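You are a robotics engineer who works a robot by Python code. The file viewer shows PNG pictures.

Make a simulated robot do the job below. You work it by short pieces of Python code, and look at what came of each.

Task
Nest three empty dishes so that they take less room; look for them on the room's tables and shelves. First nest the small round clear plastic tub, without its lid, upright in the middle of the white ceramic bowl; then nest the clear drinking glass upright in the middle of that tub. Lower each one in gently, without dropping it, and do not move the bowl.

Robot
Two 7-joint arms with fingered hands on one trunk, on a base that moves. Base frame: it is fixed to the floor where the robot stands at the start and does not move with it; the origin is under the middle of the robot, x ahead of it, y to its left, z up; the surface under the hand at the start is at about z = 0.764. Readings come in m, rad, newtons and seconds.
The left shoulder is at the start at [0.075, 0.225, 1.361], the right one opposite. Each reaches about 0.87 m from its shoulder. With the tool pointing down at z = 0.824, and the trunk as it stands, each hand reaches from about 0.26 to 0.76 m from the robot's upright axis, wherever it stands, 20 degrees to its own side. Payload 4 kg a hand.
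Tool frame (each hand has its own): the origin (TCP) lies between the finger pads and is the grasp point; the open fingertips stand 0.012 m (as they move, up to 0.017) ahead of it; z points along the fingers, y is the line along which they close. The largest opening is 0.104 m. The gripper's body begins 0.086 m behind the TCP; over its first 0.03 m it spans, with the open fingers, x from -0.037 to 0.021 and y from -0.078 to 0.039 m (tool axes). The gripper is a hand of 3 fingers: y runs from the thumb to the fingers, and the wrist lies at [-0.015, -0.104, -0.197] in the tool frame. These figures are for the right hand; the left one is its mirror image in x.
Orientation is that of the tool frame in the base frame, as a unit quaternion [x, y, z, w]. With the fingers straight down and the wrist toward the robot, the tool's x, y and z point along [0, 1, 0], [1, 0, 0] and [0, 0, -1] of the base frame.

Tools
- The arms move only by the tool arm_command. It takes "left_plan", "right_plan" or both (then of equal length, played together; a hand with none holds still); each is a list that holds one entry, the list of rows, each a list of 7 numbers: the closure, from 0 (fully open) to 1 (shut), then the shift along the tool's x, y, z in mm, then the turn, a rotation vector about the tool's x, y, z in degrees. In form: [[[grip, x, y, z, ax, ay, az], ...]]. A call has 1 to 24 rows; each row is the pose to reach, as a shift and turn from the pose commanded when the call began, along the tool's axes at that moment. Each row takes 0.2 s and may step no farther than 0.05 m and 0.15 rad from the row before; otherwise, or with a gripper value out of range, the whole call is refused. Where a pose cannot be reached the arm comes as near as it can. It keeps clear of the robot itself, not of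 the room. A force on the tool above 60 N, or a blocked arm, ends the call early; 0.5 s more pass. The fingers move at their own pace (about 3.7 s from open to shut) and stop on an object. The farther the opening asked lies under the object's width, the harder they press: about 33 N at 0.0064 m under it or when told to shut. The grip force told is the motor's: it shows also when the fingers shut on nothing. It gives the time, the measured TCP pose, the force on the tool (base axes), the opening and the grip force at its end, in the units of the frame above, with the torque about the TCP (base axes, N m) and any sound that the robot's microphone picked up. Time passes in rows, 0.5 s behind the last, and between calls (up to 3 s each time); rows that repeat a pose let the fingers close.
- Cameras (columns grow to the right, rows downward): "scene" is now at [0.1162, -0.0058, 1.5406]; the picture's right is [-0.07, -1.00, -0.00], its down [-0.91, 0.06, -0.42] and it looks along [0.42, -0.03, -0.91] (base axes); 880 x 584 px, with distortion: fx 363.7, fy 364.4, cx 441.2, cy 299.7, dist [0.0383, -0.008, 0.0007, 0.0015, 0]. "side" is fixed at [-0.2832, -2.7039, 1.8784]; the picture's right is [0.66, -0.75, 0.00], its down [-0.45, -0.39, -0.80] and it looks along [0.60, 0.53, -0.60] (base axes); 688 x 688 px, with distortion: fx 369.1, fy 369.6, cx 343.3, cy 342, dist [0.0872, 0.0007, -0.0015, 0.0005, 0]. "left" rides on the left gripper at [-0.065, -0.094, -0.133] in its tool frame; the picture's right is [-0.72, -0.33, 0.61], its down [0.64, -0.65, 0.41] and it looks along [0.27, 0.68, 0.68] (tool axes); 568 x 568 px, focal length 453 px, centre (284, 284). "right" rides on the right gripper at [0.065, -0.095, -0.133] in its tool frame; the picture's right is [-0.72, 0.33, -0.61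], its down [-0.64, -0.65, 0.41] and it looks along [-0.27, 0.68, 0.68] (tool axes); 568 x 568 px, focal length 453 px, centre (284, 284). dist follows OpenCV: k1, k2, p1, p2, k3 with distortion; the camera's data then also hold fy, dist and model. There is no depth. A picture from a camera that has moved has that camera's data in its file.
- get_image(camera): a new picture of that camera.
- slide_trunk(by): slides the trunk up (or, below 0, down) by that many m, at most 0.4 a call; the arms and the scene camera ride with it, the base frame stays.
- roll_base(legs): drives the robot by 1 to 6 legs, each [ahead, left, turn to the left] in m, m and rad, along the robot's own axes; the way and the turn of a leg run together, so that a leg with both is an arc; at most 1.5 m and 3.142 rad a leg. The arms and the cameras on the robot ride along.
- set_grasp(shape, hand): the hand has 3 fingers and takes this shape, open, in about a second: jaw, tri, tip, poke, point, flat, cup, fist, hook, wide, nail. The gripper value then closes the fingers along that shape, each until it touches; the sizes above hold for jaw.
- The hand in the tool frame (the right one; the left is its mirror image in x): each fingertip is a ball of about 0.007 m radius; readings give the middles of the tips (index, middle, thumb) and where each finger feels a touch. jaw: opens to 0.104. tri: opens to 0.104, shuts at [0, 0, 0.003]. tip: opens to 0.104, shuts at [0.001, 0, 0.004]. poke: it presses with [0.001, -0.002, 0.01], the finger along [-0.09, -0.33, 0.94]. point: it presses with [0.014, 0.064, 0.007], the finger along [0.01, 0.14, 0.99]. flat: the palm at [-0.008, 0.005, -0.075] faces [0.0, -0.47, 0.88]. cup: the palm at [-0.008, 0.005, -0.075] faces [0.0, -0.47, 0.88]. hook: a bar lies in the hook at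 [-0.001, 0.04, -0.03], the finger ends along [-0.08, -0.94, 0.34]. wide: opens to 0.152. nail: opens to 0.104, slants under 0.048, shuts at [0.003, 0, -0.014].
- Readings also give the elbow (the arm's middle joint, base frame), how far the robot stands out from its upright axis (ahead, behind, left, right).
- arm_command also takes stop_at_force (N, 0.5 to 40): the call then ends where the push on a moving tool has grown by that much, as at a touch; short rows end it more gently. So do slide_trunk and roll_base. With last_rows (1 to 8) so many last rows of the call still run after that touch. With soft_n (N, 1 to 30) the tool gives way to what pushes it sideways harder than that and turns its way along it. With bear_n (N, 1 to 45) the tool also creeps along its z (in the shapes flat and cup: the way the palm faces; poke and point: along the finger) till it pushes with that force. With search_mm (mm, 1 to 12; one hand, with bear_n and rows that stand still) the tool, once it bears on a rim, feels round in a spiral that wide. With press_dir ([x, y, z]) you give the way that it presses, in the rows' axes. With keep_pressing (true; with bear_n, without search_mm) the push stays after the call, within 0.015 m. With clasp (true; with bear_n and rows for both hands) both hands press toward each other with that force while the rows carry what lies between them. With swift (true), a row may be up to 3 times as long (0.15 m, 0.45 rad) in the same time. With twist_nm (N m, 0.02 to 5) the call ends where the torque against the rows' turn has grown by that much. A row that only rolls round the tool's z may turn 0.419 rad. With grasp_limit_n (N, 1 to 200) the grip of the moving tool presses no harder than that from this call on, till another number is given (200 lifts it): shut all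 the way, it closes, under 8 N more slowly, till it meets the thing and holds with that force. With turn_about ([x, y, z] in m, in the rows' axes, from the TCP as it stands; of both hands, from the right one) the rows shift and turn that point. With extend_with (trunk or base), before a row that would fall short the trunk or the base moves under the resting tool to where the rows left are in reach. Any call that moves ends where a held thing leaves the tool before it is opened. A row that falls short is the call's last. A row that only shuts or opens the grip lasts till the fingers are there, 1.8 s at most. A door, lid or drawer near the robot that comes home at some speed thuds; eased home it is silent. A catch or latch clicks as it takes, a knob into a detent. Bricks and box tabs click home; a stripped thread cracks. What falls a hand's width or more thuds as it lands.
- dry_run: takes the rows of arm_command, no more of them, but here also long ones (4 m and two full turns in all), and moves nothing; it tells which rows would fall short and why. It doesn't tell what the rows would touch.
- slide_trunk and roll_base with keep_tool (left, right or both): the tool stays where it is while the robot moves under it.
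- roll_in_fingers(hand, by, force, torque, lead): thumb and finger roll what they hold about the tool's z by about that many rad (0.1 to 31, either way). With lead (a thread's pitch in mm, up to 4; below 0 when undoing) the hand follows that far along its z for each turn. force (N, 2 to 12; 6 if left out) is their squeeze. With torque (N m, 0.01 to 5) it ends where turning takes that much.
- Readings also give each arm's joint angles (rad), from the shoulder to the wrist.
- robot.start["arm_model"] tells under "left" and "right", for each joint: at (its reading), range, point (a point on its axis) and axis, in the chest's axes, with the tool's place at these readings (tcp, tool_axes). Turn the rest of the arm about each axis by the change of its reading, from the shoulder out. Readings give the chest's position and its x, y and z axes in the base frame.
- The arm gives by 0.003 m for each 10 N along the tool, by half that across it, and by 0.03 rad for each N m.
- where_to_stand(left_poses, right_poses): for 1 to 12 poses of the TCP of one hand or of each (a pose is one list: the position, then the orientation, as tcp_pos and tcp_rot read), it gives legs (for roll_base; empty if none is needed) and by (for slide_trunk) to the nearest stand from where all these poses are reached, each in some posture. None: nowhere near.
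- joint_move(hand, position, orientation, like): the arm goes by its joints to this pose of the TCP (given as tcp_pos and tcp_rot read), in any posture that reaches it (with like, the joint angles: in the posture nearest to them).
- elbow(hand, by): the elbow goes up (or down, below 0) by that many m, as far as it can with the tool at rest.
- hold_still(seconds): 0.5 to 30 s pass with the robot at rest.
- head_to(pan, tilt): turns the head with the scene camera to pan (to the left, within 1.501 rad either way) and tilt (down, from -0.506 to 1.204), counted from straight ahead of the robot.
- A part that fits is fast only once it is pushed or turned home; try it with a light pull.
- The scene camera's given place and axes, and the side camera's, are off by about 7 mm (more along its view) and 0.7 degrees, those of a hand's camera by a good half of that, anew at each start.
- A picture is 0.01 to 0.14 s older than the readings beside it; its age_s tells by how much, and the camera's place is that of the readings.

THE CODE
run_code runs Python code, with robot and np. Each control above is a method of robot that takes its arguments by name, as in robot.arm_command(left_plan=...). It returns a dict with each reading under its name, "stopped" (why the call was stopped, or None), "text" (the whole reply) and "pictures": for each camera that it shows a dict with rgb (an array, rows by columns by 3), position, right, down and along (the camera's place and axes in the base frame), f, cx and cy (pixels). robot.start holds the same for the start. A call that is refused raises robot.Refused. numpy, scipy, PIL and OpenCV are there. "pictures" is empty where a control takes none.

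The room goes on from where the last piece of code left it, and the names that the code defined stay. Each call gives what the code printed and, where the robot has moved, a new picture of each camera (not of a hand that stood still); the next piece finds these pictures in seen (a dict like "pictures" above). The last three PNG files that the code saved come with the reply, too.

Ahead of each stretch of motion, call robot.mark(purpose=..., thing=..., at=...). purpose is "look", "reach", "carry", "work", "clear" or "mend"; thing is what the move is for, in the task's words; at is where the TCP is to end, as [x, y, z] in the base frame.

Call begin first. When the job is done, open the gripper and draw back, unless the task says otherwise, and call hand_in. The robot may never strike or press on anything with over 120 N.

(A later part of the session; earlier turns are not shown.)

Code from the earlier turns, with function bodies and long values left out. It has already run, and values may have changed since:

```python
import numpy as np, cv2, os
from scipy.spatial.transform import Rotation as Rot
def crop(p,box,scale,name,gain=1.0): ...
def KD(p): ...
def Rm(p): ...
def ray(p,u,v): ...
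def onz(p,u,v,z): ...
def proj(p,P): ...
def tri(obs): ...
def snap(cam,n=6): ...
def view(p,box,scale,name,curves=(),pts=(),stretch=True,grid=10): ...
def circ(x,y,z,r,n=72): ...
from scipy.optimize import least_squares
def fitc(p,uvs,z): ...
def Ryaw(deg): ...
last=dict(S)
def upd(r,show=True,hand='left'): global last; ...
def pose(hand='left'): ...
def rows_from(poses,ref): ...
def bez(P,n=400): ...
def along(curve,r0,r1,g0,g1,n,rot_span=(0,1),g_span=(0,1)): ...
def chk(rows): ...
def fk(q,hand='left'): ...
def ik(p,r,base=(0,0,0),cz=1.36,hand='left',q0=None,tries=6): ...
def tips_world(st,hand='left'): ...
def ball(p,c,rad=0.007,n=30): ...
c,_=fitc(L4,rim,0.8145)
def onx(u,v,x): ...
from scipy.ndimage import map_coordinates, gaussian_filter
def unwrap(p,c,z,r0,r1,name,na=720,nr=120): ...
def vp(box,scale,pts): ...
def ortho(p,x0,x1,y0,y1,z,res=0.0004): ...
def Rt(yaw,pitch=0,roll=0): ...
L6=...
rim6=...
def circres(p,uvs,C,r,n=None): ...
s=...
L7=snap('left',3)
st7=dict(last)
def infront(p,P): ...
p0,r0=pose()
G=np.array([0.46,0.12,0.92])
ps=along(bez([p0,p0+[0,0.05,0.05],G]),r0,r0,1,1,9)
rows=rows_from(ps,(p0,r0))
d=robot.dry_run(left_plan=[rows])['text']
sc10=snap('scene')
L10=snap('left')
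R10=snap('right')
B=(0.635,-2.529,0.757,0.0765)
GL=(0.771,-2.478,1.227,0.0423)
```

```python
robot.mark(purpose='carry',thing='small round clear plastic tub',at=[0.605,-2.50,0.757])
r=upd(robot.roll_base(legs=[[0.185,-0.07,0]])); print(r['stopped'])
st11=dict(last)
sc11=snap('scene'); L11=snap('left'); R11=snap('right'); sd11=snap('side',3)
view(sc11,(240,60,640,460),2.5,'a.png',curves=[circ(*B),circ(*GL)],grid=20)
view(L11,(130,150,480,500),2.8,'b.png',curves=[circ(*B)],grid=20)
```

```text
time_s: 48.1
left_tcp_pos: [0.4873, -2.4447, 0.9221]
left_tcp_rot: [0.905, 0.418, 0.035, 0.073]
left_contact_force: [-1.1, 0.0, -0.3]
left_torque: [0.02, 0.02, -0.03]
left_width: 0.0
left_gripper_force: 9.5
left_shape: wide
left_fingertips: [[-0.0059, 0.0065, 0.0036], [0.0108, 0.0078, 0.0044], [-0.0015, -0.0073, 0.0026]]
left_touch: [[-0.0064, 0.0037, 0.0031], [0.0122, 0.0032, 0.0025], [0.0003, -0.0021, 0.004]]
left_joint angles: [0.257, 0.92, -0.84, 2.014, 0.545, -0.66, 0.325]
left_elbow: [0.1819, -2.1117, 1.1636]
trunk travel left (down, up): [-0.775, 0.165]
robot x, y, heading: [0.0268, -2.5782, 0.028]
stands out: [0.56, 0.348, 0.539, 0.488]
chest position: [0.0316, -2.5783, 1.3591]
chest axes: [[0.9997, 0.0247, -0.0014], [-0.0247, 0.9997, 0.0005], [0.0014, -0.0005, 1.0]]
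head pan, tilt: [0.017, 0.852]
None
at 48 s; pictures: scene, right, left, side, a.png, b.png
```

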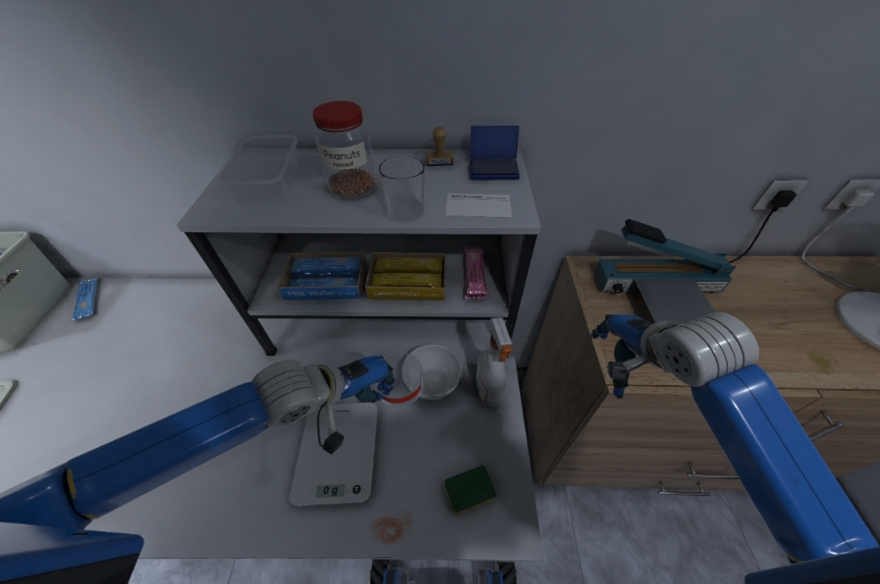

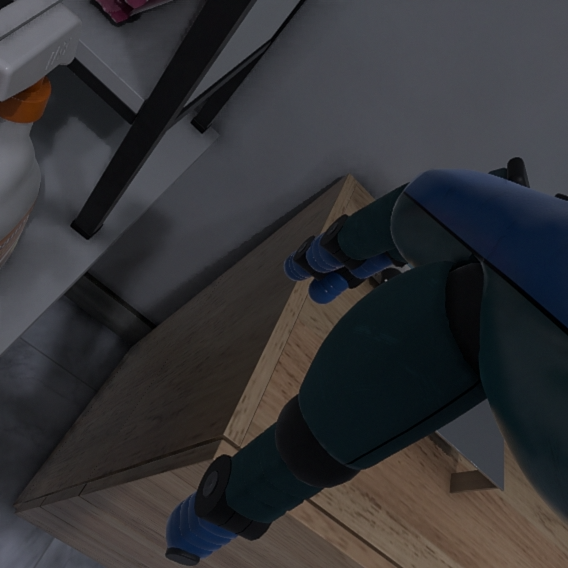

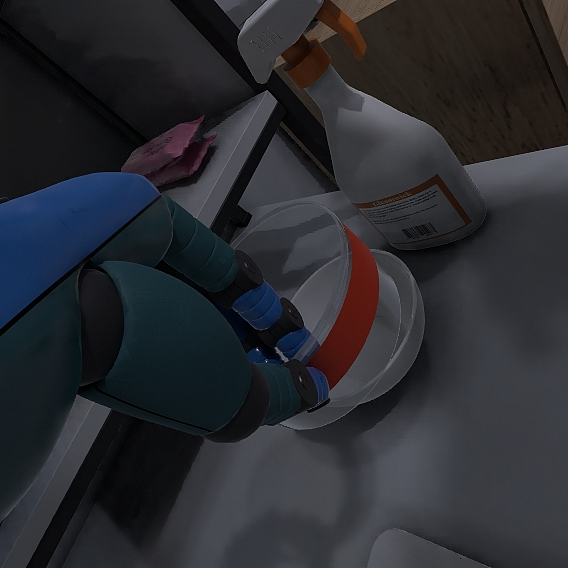

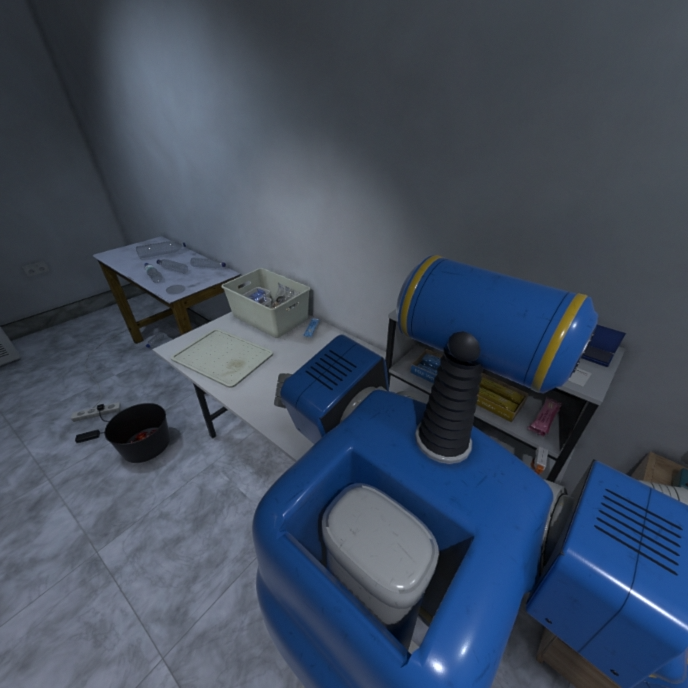

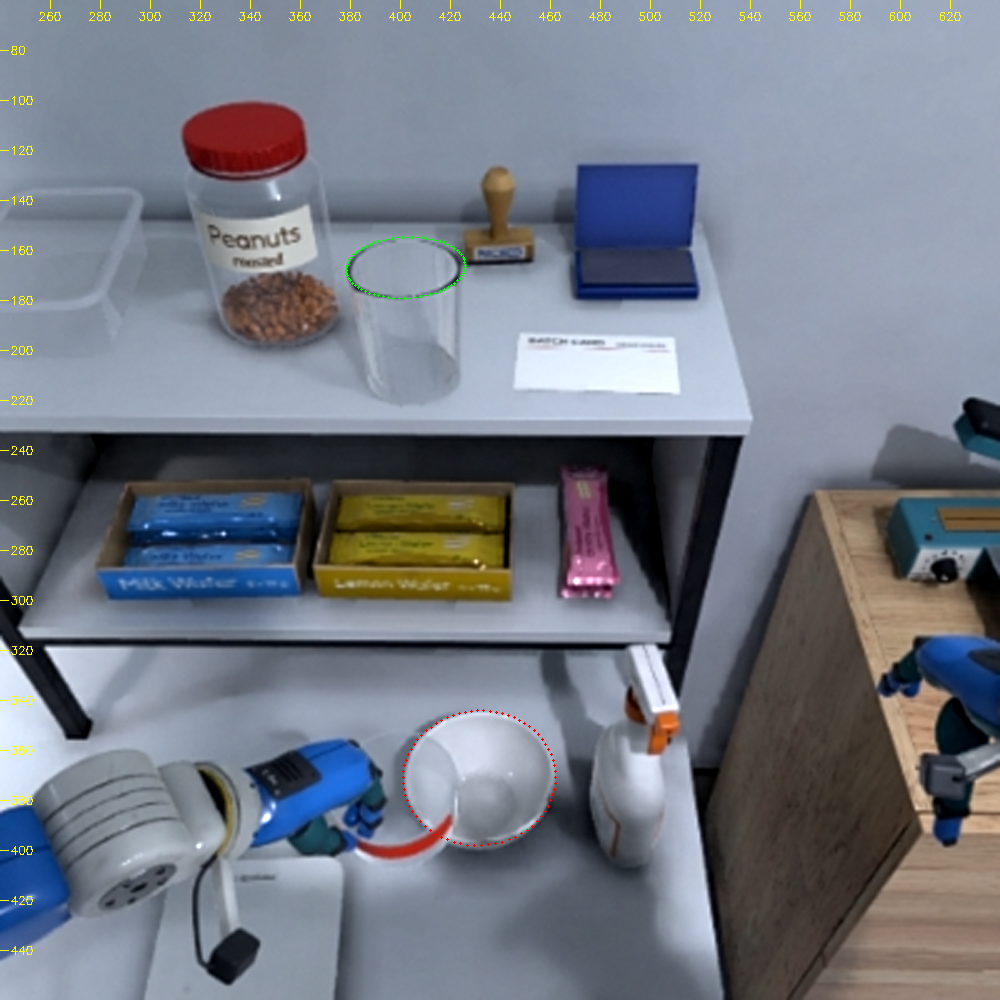

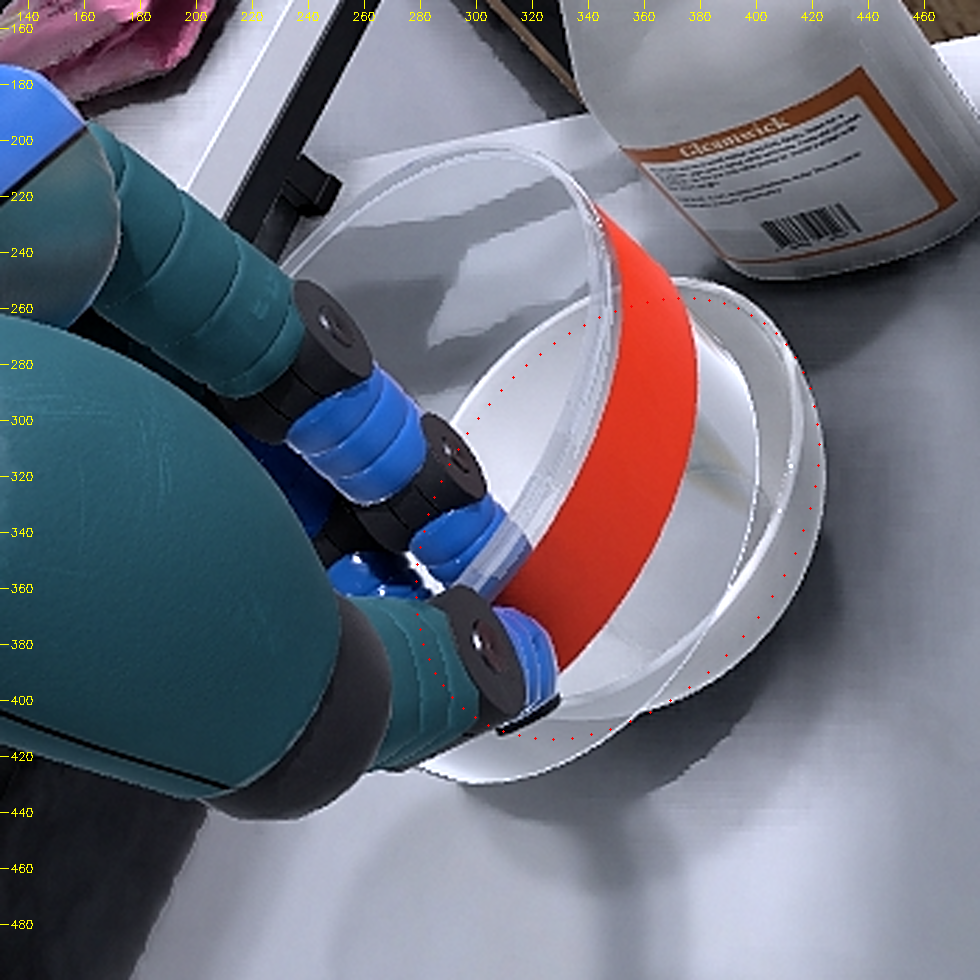

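```python
bR10=vp((0,0),3.3,[(5,20),(60,16),(130,27),(200,52),(270,90),(340,148),(395,215),(427,290),(420,345),(380,392),(300,405),(220,392),(140,362),(60,312),(5,267)])
bL10=vp((130,150),2.8,[(285,248),(330,208),(375,183),(415,176),(445,190),(457,230),(447,280),(425,330),(395,373)])
bL11=vp((130,150),2.8,[(465,405),(500,362),(545,322),(585,298),(690,281),(740,297),(780,340),(797,400),(792,470),(768,540),(725,608),(665,662),(610,690),(565,700)])
for n,p,uv in [('R10',R10,bR10),('L10',L10,bL10),('L11',L11,bL11)]:
    for z in (0.755,0.765,0.775): print(n,z,fitc(p,uv,z))
def mfit(obs,q0):
    s=least_squares(lambda d:np.concatenate([circres(p,uv,(q0+d)[:3],(q0+d)[3]) for p,uv in obs]),np.zeros(4),x_scale=0.001,jac='3-point')
    return q0+s.x,s.fun.std()
print(mfit([(L10,bL10),(L11,bL11)],np.array(B)))
print(mfit([(L10,bL10),(L11,bL11),(R10,bR10)],np.array(B)))
fl=vp((0,0),3.3,[(43,290),(65,258),(105,248),(160,257),(215,285),(250,325),(263,365),(257,390)])
for z in (0.70,0.71,0.72): print('floor',z,fitc(R10,fl,z))
view(sc11,(340,325,480,420),7,'a.png',curves=[ball(sc11,t,n=12) for t in tips_world(st11)],grid=10)
view(sc11,(570,300,670,410),8,'b.png',curves=[ball(sc11,t,n=12) for t in tips_world(st11,'right')],grid=10)
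view(sc11,(365,140,445,230),11,'c.png',grid=5)
```

```text
R10 0.755 (array([ 0.6452, -2.524 ,  0.0753]), 0.00086)
R10 0.765 (array([ 0.6347, -2.5293,  0.0734]), 0.00084)
R10 0.775 (array([ 0.6241, -2.5347,  0.0714]), 0.00082)
L10 0.755 (array([ 0.6566, -2.5382,  0.0782]), 0.00074)
L10 0.765 (array([ 0.6394, -2.5316,  0.0754]), 0.00071)
L10 0.775 (array([ 0.6222, -2.5251,  0.0726]), 0.00069)
L11 0.755 (array([ 0.6465, -2.5377,  0.0773]), 0.00063)
L11 0.765 (array([ 0.6362, -2.5336,  0.0745]), 0.00061)
L11 0.775 (array([ 0.626 , -2.5294,  0.0718]), 0.00059)
(array([ 0.633 , -2.532 ,  0.7681,  0.0735]), np.float64(0.6462021247754057))
(array([ 0.6312, -2.5317,  0.7691,  0.0728]), np.float64(0.7168065737136579))
floor 0.7 (array([ 0.6435, -2.5258,  0.0352]), 0.00039)
floor 0.71 (array([ 0.6343, -2.5305,  0.0344]), 0.00038)
floor 0.72 (array([ 0.6251, -2.5351,  0.0336]), 0.00037)
at 48 s; pictures: a.png, b.png, c.png
```

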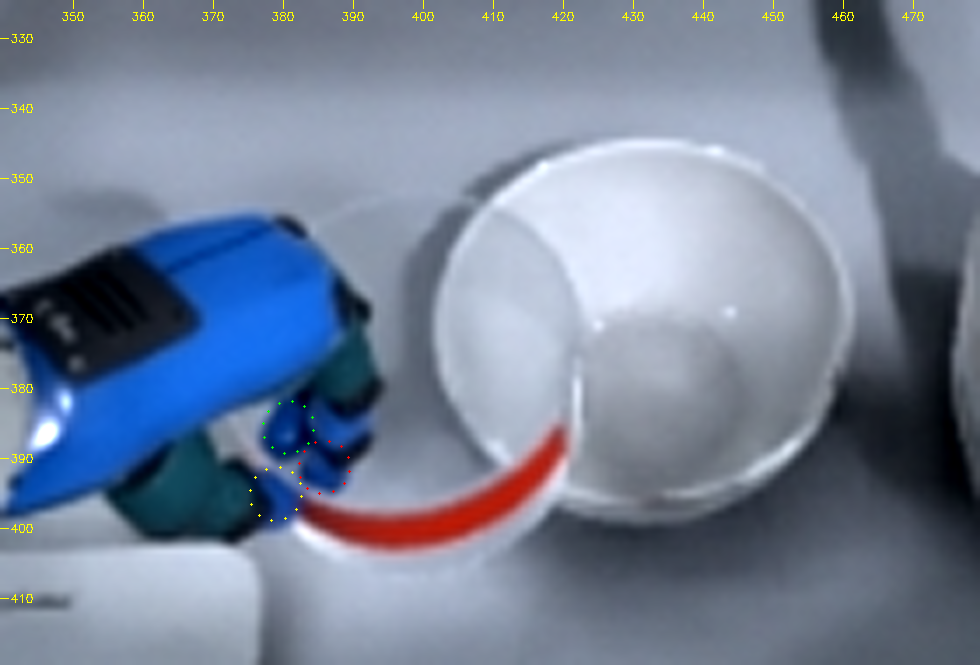

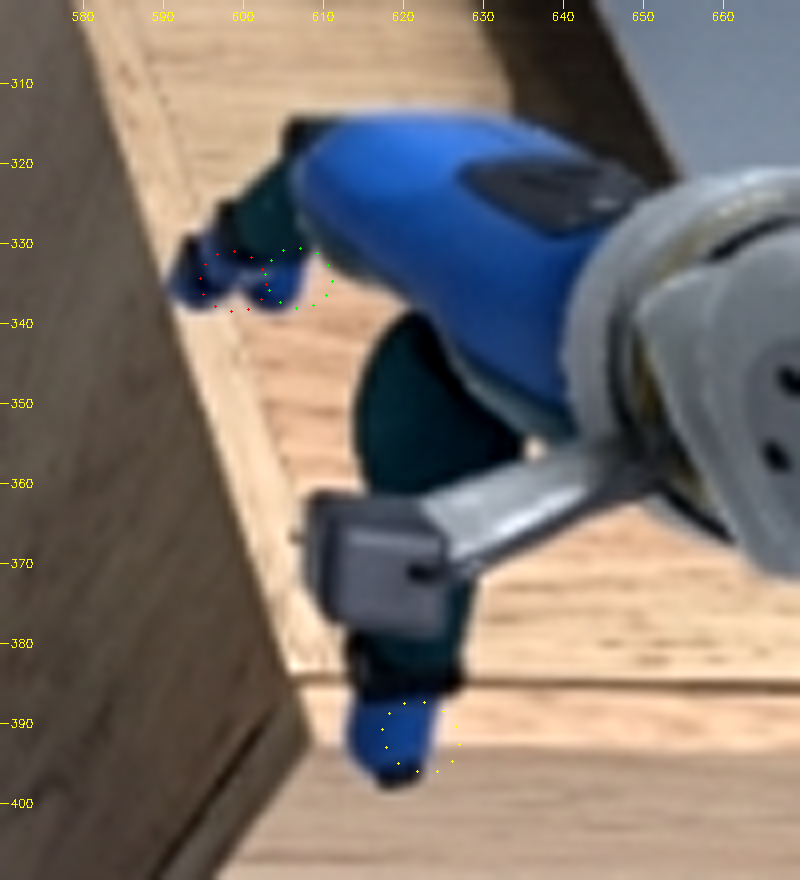

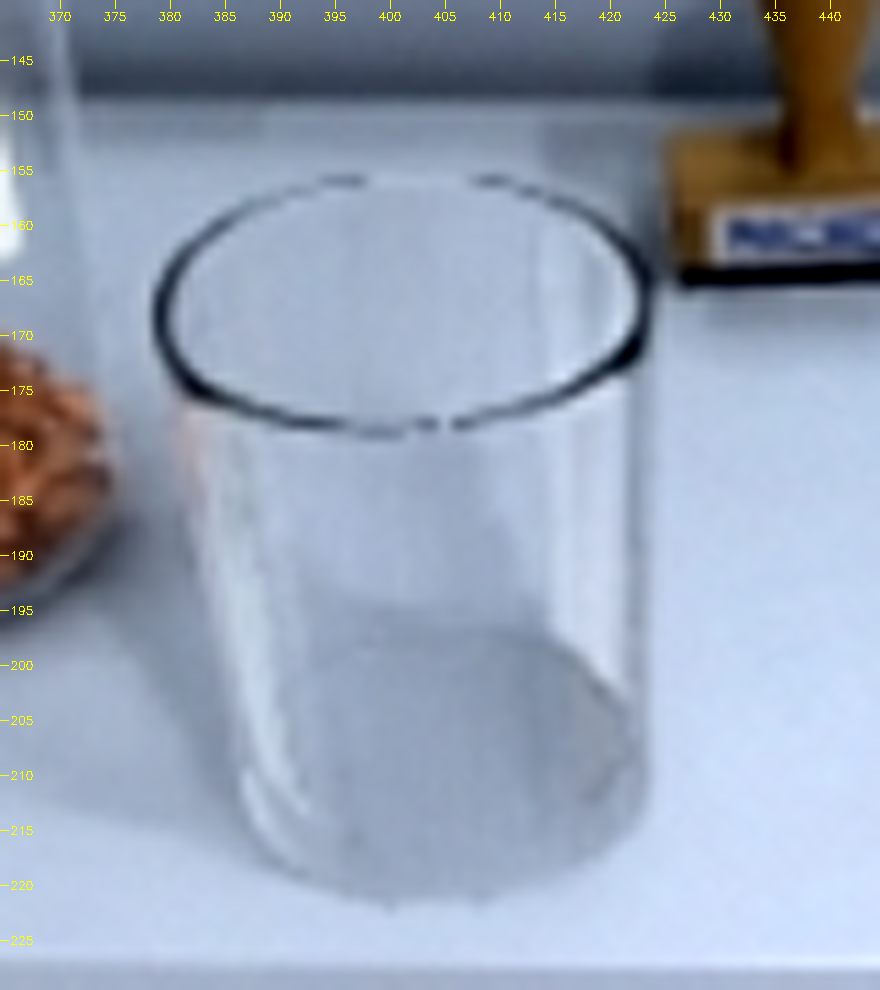

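```python
def red_lower(p):
    im=gaussian_filter(p['rgb'].astype(float),(0.7,0.7,0)); m=(im[...,0]-im[...,2])/(im.sum(-1)+1)
    pts=[]
    for v in range(285,386,8):
        row=m[v,300:420]; top=np.percentile(row,92); idx=np.where(row>top*0.35)[0]
        if len(idx)>3:
            i=idx[-1]; pts.append((300+i+(row[i]-top*0.35)/(row[i]-row[i+1]),v))
    return pts
lab6=red_lower(L6)
b6=vp((230,180),3.9,[(712,540),(705,600),(680,680),(635,757),(570,832),(505,887),(445,923)])
b6far=vp((230,180),3.9,[(277,437),(345,378),(407,345),(470,325)])
# tub model from the view on the table (level)
def f(q):
    c=q[:2]
    return np.r_[circres(L6,rim6,np.r_[c,q[2]],q[3]),circres(L6,lab6,np.r_[c,q[4]],q[5]),circres(L6,b6,np.r_[c,0.765],q[6]),circres(L6,b6far,np.r_[c,0.765],q[6]-0.001)*0.5,(q[5]-(q[6]+(q[3]-q[6])*(q[4]-0.765)/(q[2]-0.765)))*3000]
s=least_squares(f,[0.501,-0.159,0.81,0.0505,0.79,0.048,0.0455],x_scale=0.001,jac='3-point'); print(s.x,s.fun.std())
TM=dict(h=s.x[2]-0.765,rr=s.x[3],hl=s.x[4]-0.765,rl=s.x[5],rb=s.x[6]); print(TM)
def tubfit(p,rim,base,c0,lab=None,extra=None):
    lab=red_lower(p) if lab is None else lab
    def f(d):
        n=np.array([d[3]*20,d[4]*20,1]);n/=np.linalg.norm(n);c=c0+d[:3]
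        e=np.r_[circres(p,rim,c+n*TM['h'],TM['rr'],n),circres(p,lab,c+n*TM['hl'],TM['rl'],n),circres(p,base,c,TM['rb'],n)]
        return e if extra is None else np.r_[e,extra(c,n)]
    s=least_squares(f,np.zeros(5),x_scale=0.001,jac='3-point'); n=np.array([s.x[3]*20,s.x[4]*20,1]);n/=np.linalg.norm(n)
    return c0+s.x[:3],n,s.fun.std()
rim11=vp((130,150),2.8,[(292,272),(335,226),(385,187),(440,158),(500,148),(555,170),(592,215),(607,280),(600,355),(575,435),(535,510),(480,580)])
b11=vp((130,150),2.8,[(757,450),(750,520),(727,590),(690,658),(640,715),(575,762),(500,781),(440,773)])
rim7=vp((130,150),2.8,[(297,265),(345,217),(400,175),(450,150),(510,141),(570,165),(603,210),(617,275),(611,350),(585,430),(540,510),(485,580)])
b7=vp((130,150),2.8,[(768,450),(760,520),(735,595),(695,660),(635,722),(565,763),(490,774),(440,767)])
for p,st,rm,bs in [(L7,st7,rim7,b7),(L11,st11,rim11,b11)]:
    p0=np.array(st['left_tcp_pos']);r0=Rot.from_quat(st['left_tcp_rot'])
    c,n,e=tubfit(p,rm,bs,p0+r0.apply([0.003,0.043,0.05]))
    print(c,'tilt deg',np.degrees(n[:2]),e,'tool',r0.inv().apply(c-p0),r0.inv().apply(n),'cam',r0.inv().apply(p['position']-p0))
def circn(C,r,n,N=90):
    a=np.cross(n,[1,0,0]);a/=np.linalg.norm(a);b=np.cross(n,a);t=np.linspace(0,2*np.pi,N,endpoint=False)[:,None]
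    return C+r*(a*np.cos(t)+b*np.sin(t))
def tubc(c,n): return [circn(c+n*TM['h'],TM['rr'],n),circn(c+n*TM['hl'],TM['rl'],n),circn(c,TM['rb'],n)]
B=(0.634,-2.532,0.767,0.0738)
view(sc11,(340,325,480,420),7,'a.png',curves=tubc(c,n)+[circ(*B),circ(B[0],B[1],0.712,0.0343)],grid=10)
view(L11,(130,150,480,500),2.8,'b.png',curves=tubc(c,n)+[circ(*B)],grid=20)
```

```text
Traceback (most recent call last):
  File "code29", line 10, in <module>
    lab6=red_lower(L6)
  File "code29", line 8, in red_lower
    i=idx[-1]; pts.append((300+i+(row[i]-top*0.35)/(row[i]-row[i+1]),v))
                                                           ~~~^^^^^
IndexError: index 120 is out of bounds for axis 0 with size 120
at 48 s; pictures: none, as the robot has not moved
```

```python
def red_lower(p):
    im=gaussian_filter(p['rgb'].astype(float),(0.7,0.7,0)); m=(im[...,0]-im[...,1])
    pts=[]
    for v in range(285,386,8):
        row=m[v,305:400]; top=np.percentile(row,92); idx=np.where(row[:-1]>top*0.5)[0]
        if len(idx)>3:
            i=idx[-1]; pts.append((305+i+(row[i]-top*0.5)/(row[i]-row[i+1]),v))
    return pts
lab6=red_lower(L6)
b6=vp((230,180),3.9,[(712,540),(705,600),(680,680),(635,757),(570,832),(505,887),(445,923)])
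b6far=vp((230,180),3.9,[(277,437),(345,378),(407,345),(470,325)])
def f(q):
    c=q[:2]
    return np.r_[circres(L6,rim6,np.r_[c,q[2]],q[3]),circres(L6,lab6,np.r_[c,q[4]],q[5]),circres(L6,b6,np.r_[c,0.765],q[6]),circres(L6,b6far,np.r_[c,0.765],q[6]-0.001)*0.5,(q[5]-(q[6]+(q[3]-q[6])*(q[4]-0.765)/(q[2]-0.765)))*3000]
s=least_squares(f,[0.501,-0.159,0.81,0.0505,0.79,0.048,0.0455],x_scale=0.001,jac='3-point'); print(s.x,s.fun.std())
TM=dict(h=s.x[2]-0.765,rr=s.x[3],hl=s.x[4]-0.765,rl=s.x[5],rb=s.x[6]); print(TM)
def tubfit(p,rim,base,c0,lab=None,extra=None):
    lab=red_lower(p) if lab is None else lab
    def f(d):
        n=np.array([d[3]*20,d[4]*20,1]);n/=np.linalg.norm(n);c=c0+d[:3]
        e=np.r_[circres(p,rim,c+n*TM['h'],TM['rr'],n),circres(p,lab,c+n*TM['hl'],TM['rl'],n),circres(p,base,c,TM['rb'],n)]
        return e if extra is None else np.r_[e,extra(c,n)]
    s=least_squares(f,np.zeros(5),x_scale=0.001,jac='3-point'); n=np.array([s.x[3]*20,s.x[4]*20,1]);n/=np.linalg.norm(n)
    return c0+s.x[:3],n,s.fun.std()
rim11=vp((130,150),2.8,[(292,272),(335,226),(385,187),(440,158),(500,148),(555,170),(592,215),(607,280),(600,355),(575,435),(535,510),(480,580)])
b11=vp((130,150),2.8,[(757,450),(750,520),(727,590),(690,658),(640,715),(575,762),(500,781),(440,773)])
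rim7=vp((130,150),2.8,[(297,265),(345,217),(400,175),(450,150),(510,141),(570,165),(603,210),(617,275),(611,350),(585,430),(540,510),(485,580)])
b7=vp((130,150),2.8,[(768,450),(760,520),(735,595),(695,660),(635,722),(565,763),(490,774),(440,767)])
for p,st,rm,bs in [(L7,st7,rim7,b7),(L11,st11,rim11,b11)]:
    p0=np.array(st['left_tcp_pos']);r0=Rot.from_quat(st['left_tcp_rot'])
    c,n,e=tubfit(p,rm,bs,p0+r0.apply([0.003,0.043,0.05]))
    print(c,'tilt deg',np.degrees(n[:2]),e,'tool',r0.inv().apply(c-p0),r0.inv().apply(n),'cam',r0.inv().apply(p['position']-p0))
def circn(C,r,n,N=90):
    a=np.cross(n,[1,0,0]);a/=np.linalg.norm(a);b=np.cross(n,a);t=np.linspace(0,2*np.pi,N,endpoint=False)[:,None]
    return C+r*(a*np.cos(t)+b*np.sin(t))
def tubc(c,n): return [circn(c+n*TM['h'],TM['rr'],n),circn(c+n*TM['hl'],TM['rl'],n),circn(c,TM['rb'],n)]
B=(0.634,-2.532,0.767,0.0738)
view(sc11,(340,325,480,420),7,'a.png',curves=tubc(c,n)+[circ(*B),circ(B[0],B[1],0.712,0.0343)],grid=10)
view(L11,(130,150,480,500),2.8,'b.png',curves=tubc(c,n)+[circ(*B)],grid=20)
```

```text
[ 0.4981 -0.1584  0.8115  0.0496  0.7862  0.0473  0.0452] 0.8206284761411126
{'h': np.float64(0.04653486279492414), 'rr': np.float64(0.04960700674155905), 'hl': np.float64(0.021202042708968083), 'rl': np.float64(0.047348178990806275), 'rb': np.float64(0.04515543893330335)}
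[ 0.5002 -0.1543  0.7679] tilt deg [0.3071 0.6312] 0.8030844957724026 tool [0.0011 0.0391 0.0466] [ 0.0179  0.1588 -0.9872] cam [-0.0621 -0.0927 -0.1316]
[ 0.5229 -2.4736  0.8818] tilt deg [0.2531 0.9002] 0.6576826725308327 tool [0.001  0.0387 0.0471] [ 0.0171  0.1546 -0.9878] cam [-0.065  -0.0936 -0.1309]
at 48 s; pictures: a.png, b.png
```

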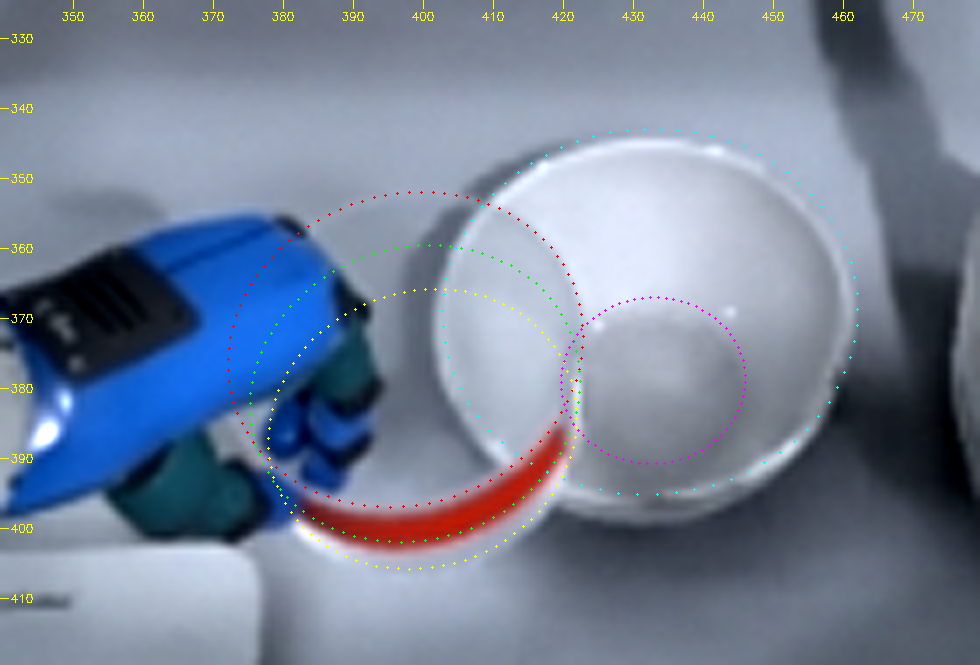

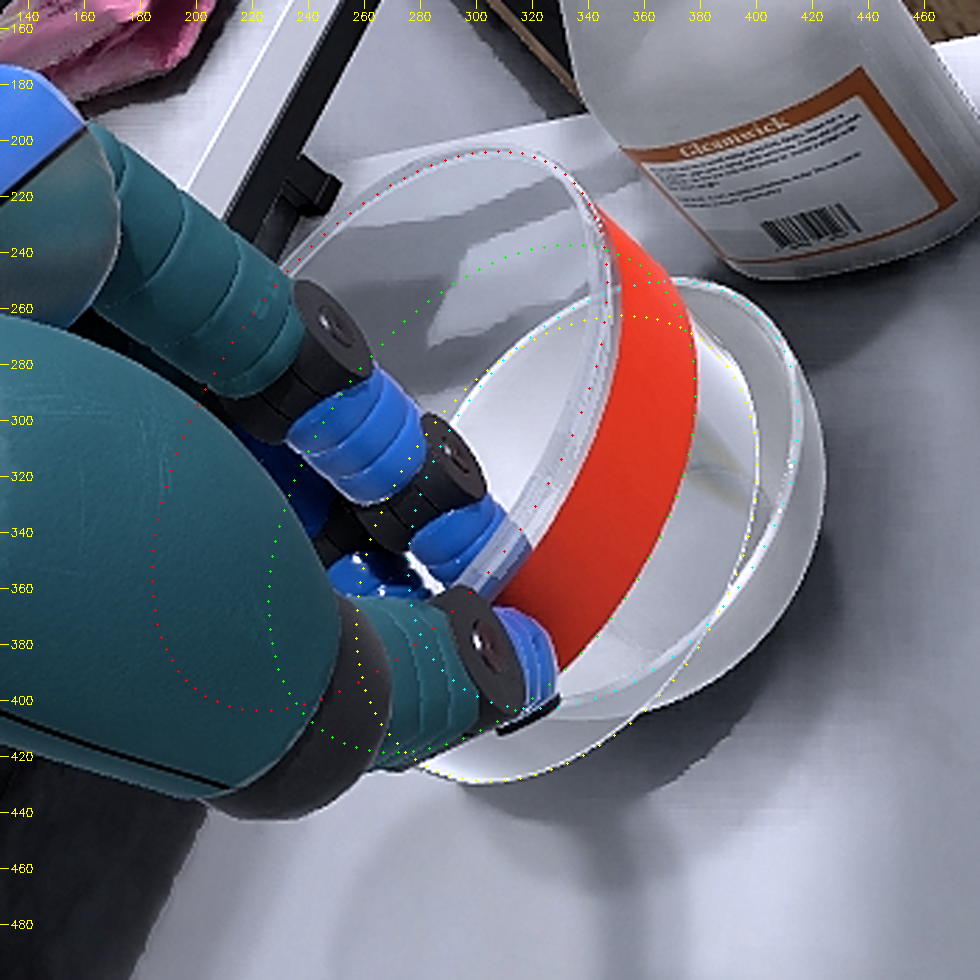

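```python
tub_tool=r0.inv().apply(c-p0); tubn_tool=r0.inv().apply(n)
sil=[(L10,vp((130,150),2.8,[(470,220),(484,260),(489,300),(484,345),(468,385),(448,413)]),bL10),
     (L11,vp((130,150),2.8,[(808,380),(824,470),(812,560),(775,628),(720,680),(670,705)]),bL11),
     (R10,vp((0,0),3.3,[(5,330),(70,385),(150,425),(250,444),(330,428)]),bR10)]
zs=np.arange(0.760,0.698,-0.005)
for p,uv,rm in sil:
    cc,_=fitc(p,rm,0.767)
    print(cc,np.array([min(np.hypot(*(onz(p,u,v,z)[:2]-cc[:2])) for u,v in uv) for z in zs]))
print(zs)
print('table z', tri([(L10,*vp((130,150),2.8,[(216,162)])[0]),(L11,*vp((130,150),2.8,[(326,215)])[0])]), tri([(R10,*vp((0,0),3.3,[(704,643)])[0]),(R11,88,239)]))
```

```text
[ 0.636  -2.5303  0.0749] [0.0778 0.0752 0.0735 0.0721 0.0687 0.0661 0.0625 0.0585 0.0534 0.0464
 0.0394 0.0325 0.0255]
[ 0.6342 -2.5327  0.074 ] [0.0749 0.0734 0.0721 0.0699 0.0672 0.0647 0.0623 0.0589 0.0552 0.0514
 0.0476 0.0437 0.0399]
[ 0.6325 -2.5304  0.073 ] [0.0778 0.0747 0.0718 0.0693 0.067  0.0638 0.0598 0.0552 0.0506 0.046
 0.0414 0.0369 0.0324]
[0.76  0.755 0.75  0.745 0.74  0.735 0.73  0.725 0.72  0.715 0.71  0.705
 0.7  ]
table z (array([ 0.981 , -2.7048,  0.7053]), [array([ 0.2, -0.5]), array([-0.3,  0.6])]) (array([ 0.7159, -2.736 ,  0.7032]), [array([-0.1, -0.1]), array([0.1, 0.2])])
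at 48 s; pictures: none, as the robot has not moved
```

```python
p0,r0=pose()
off=r0.apply(tub_tool); print(off)
seat=np.array([0.634,-2.5325,0.722])-off
robot.mark(purpose='carry',thing='small round clear plastic tub',at=seat.tolist())
G=seat+[0,0,0.02]
ps=along(bez([p0,[G[0]-0.02,G[1]+0.01,0.90],[G[0],G[1],0.86],G]),r0,r0,1,1,12)
rows=rows_from(ps,(p0,r0)); chk(rows)
d=robot.dry_run(left_plan=[rows+rows_from([(1,seat-[0,0,0.01],r0)],(p0,r0))])['text']; print(d)
if 'every row' in d:
    r=upd(robot.arm_command(left_plan=[rows])); print(r['stopped'])
    st12=dict(last); sc12=snap('scene'); L12=snap('left')
    p1,r1=pose(); c=p1+r1.apply(tub_tool); n=r1.apply(tubn_tool); print(G,c)
    view(sc12,(360,320,480,420),8,'a.png',curves=tubc(c,n)+[circ(*B)],grid=10)
    view(L12,(130,150,480,500),2.8,'b.png',curves=tubc(c,n)+[circ(*B)],grid=20)
```

```text
[ 0.0356 -0.0289 -0.0403]
rows 12 max step mm 23.1 deg 0.0
every row is in reach
left fingertips at the last pose, as now bent (base frame): [[0.6, -2.514, 0.748], [0.612, -2.502, 0.748], [0.593, -2.501, 0.747]]
time_s: 50.8
left_tcp_pos: [0.5971, -2.5039, 0.7801]
left_tcp_rot: [0.905, 0.417, 0.036, 0.072]
left_contact_force: [-0.1, 0.0, -0.6]
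left_torque: [0.02, 0.02, 0.01]
left_width: 0.0002
left_gripper_force: 9.5
left_shape: wide
left_fingertips: [[-0.0072, 0.006, 0.0041], [0.0108, 0.0078, 0.0044], [-0.0013, -0.0078, 0.0032]]
left_touch: [[-0.0071, 0.0024, 0.0028], [0.0121, 0.0029, 0.003], [-0.0004, -0.0025, 0.0039]]
left_joint angles: [0.553, 0.487, -1.08, 1.148, 0.761, -0.302, 0.059]
left_elbow: [0.2833, -2.2363, 1.1209]
left joints allow a turn about the tool's z of: [0.0, -1.047]
trunk travel left (down, up): [-0.775, 0.165]
robot x, y, heading: [0.0267, -2.578, 0.028]
stands out: [0.617, 0.348, 0.411, 0.488]
chest position: [0.0319, -2.5803, 1.3586]
chest axes: [[0.9997, 0.0247, -0.0021], [-0.0247, 0.9997, 0.0006], [0.0021, -0.0006, 1.0]]
head pan, tilt: [0.017, 0.852]
None
[ 0.5984 -2.5036  0.7823] [ 0.6327 -2.5328  0.7398]
at 51 s; pictures: scene, left, side, a.png, b.png
```

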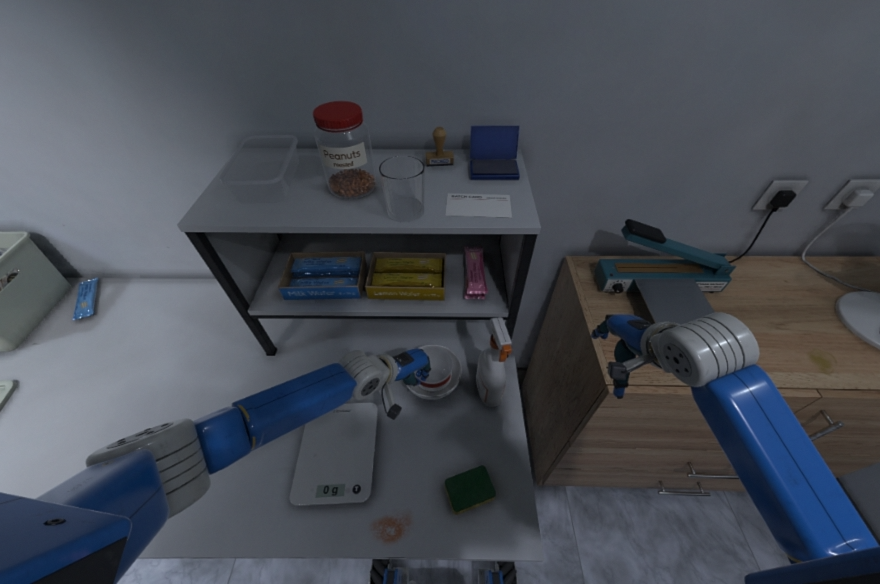

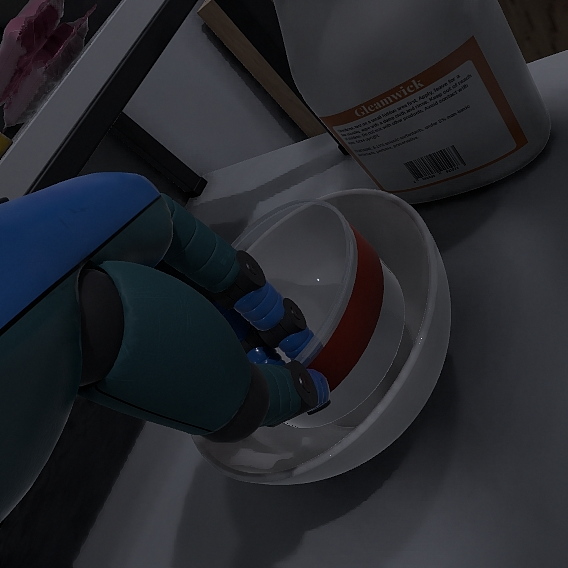

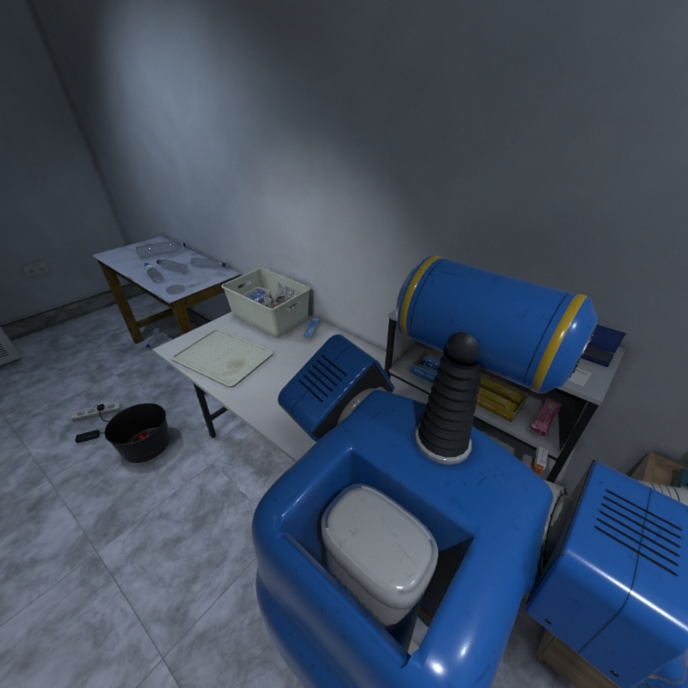

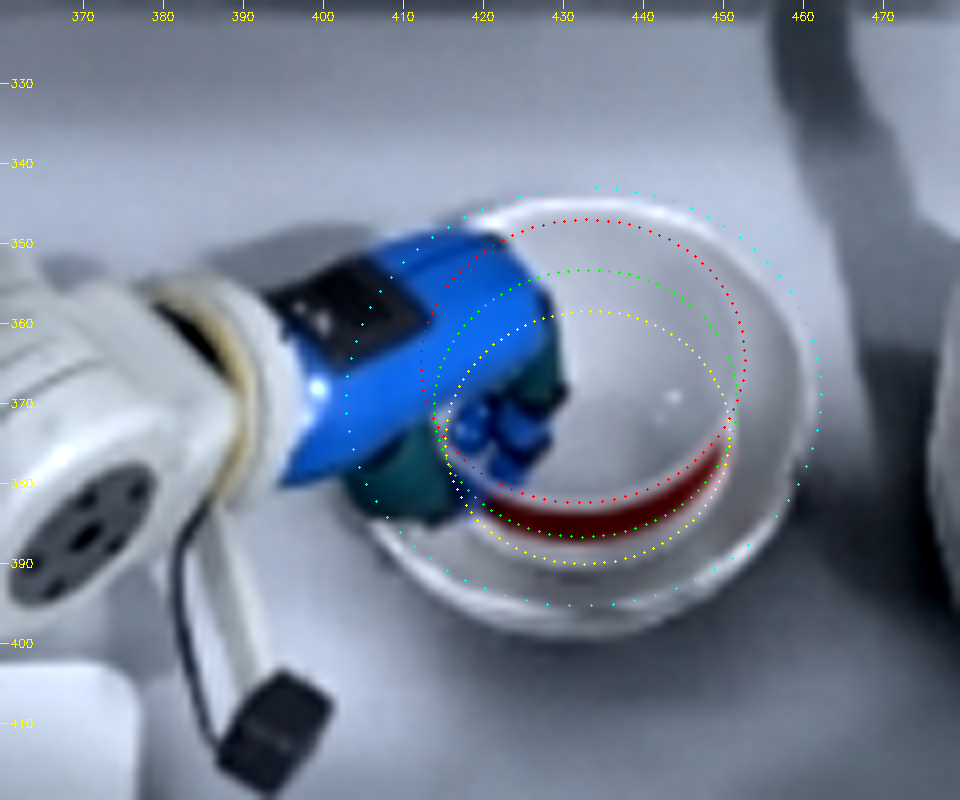

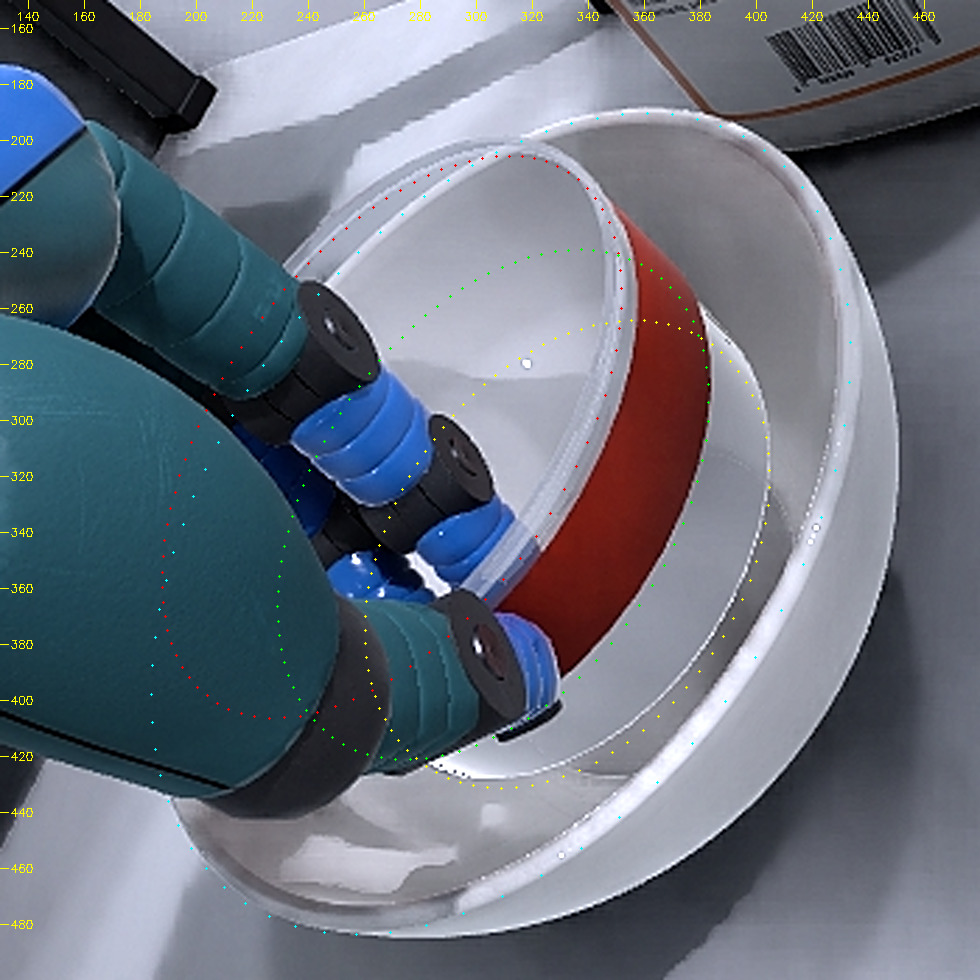

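```python
bL12=vp((130,150),2.8,[(335,272),(400,218),(470,170),(545,132),(610,115),(680,113),(745,133),(800,182),(835,255),(847,340),(838,440),(805,555),(755,660),(690,750),(610,828),(520,882),(430,912),(350,921),(280,908),(220,870),(185,822)])
rim12=vp((130,150),2.8,[(298,272),(345,222),(400,180),(455,154),(512,145),(570,167),(605,212),(620,275),(614,350),(588,435),(543,515),(487,585)])
b12=vp((130,150),2.8,[(769,450),(762,520),(737,595),(697,662),(638,724),(568,766),(492,778),(440,770)])
cb,e=mfit([(L12,bL12),(L11,bL11)],np.array(B)); print(cb,e)
for z in (0.764,0.767,0.77): print(z,fitc(L12,bL12,z))
c,n,e=tubfit(L12,rim12,b12,c); print(c,np.degrees(n[:2]),e)
```

```text
[ 0.6368 -2.5338  0.7643  0.0746] 0.9485740229551509
0.764 (array([ 0.6373, -2.5339,  0.0749]), 0.00062)
0.767 (array([ 0.6335, -2.5327,  0.0732]), 0.00061)
0.77 (array([ 0.6297, -2.5315,  0.0715]), 0.00059)
[ 0.6332 -2.5338  0.7406] [0.1461 0.468 ] 0.8360421489185216
at 51 s; pictures: none, as the robot has not moved
```

```python
p0,r0=pose()
dz=[2.5,5.5,8.5,11,12.5]+list(np.arange(13.5,26.6,1.0))
ps=[(1,p0+np.array([0.0018,0.001,0])*min(1,(i+1)/3)-[0,0,z/1000],r0) for i,z in enumerate(dz)]
rows=rows_from(ps,(p0,r0)); chk(rows)
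r=upd(robot.arm_command(left_plan=[rows],stop_at_force=2.0)); print(r['stopped'])
st13=dict(last); sc13=snap('scene'); L13=snap('left')
p1,r1=pose(); c=p1+r1.apply(tub_tool); n=r1.apply(tubn_tool); print(c,p1-p0)
view(sc13,(360,320,480,420),8,'a.png',curves=tubc(c,n)+[circ(*B)],grid=10)
view(L13,(130,150,480,500),2.8,'b.png',curves=tubc(c,n)+[circ(*B)],grid=20)
```

```text
rows 19 max step mm 3.1 deg 0.0
time_s: 55.2
left_tcp_pos: [0.6008, -2.503, 0.7569]
left_tcp_rot: [0.905, 0.418, 0.035, 0.073]
left_contact_force: [1.0, -0.4, -0.1]
left_torque: [-0.02, 0.0, 0.0]
left_width: 0.0002
left_gripper_force: 9.9
left_shape: wide
left_fingertips: [[-0.0063, 0.0062, 0.0042], [0.0111, 0.0071, 0.0039], [-0.0013, -0.0078, 0.0032]]
left_touch: [[-0.0071, 0.002, 0.0037], [0.0116, 0.0026, 0.0046], [-0.0001, -0.0035, 0.0035]]
left_joint angles: [0.6, 0.447, -1.175, 1.014, 0.874, -0.201, 0.007]
left_elbow: [0.2925, -2.254, 1.1228]
left joints allow a turn about the tool's z of: [0.0, -0.873]
trunk travel left (down, up): [-0.775, 0.165]
robot x, y, heading: [0.0267, -2.578, 0.028]
stands out: [0.62, 0.348, 0.393, 0.488]
chest position: [0.0317, -2.5804, 1.3586]
chest axes: [[0.9997, 0.0247, -0.002], [-0.0247, 0.9997, 0.0007], [0.002, -0.0006, 1.0]]
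head pan, tilt: [0.017, 0.852]
stopped in row 19 (left hand): the force on the tool changed by as much as was asked; the commanded pose now lies on the row's line, as far along as the tool got
stopped in row 19 (left hand): the force on the tool changed by as much as was asked; the commanded pose now lies on the row's line, as far along as the tool got
[ 0.6364 -2.5319  0.7166] [ 0.0037  0.0009 -0.0232]
at 55 s; pictures: scene, left, side, a.png, b.png
```

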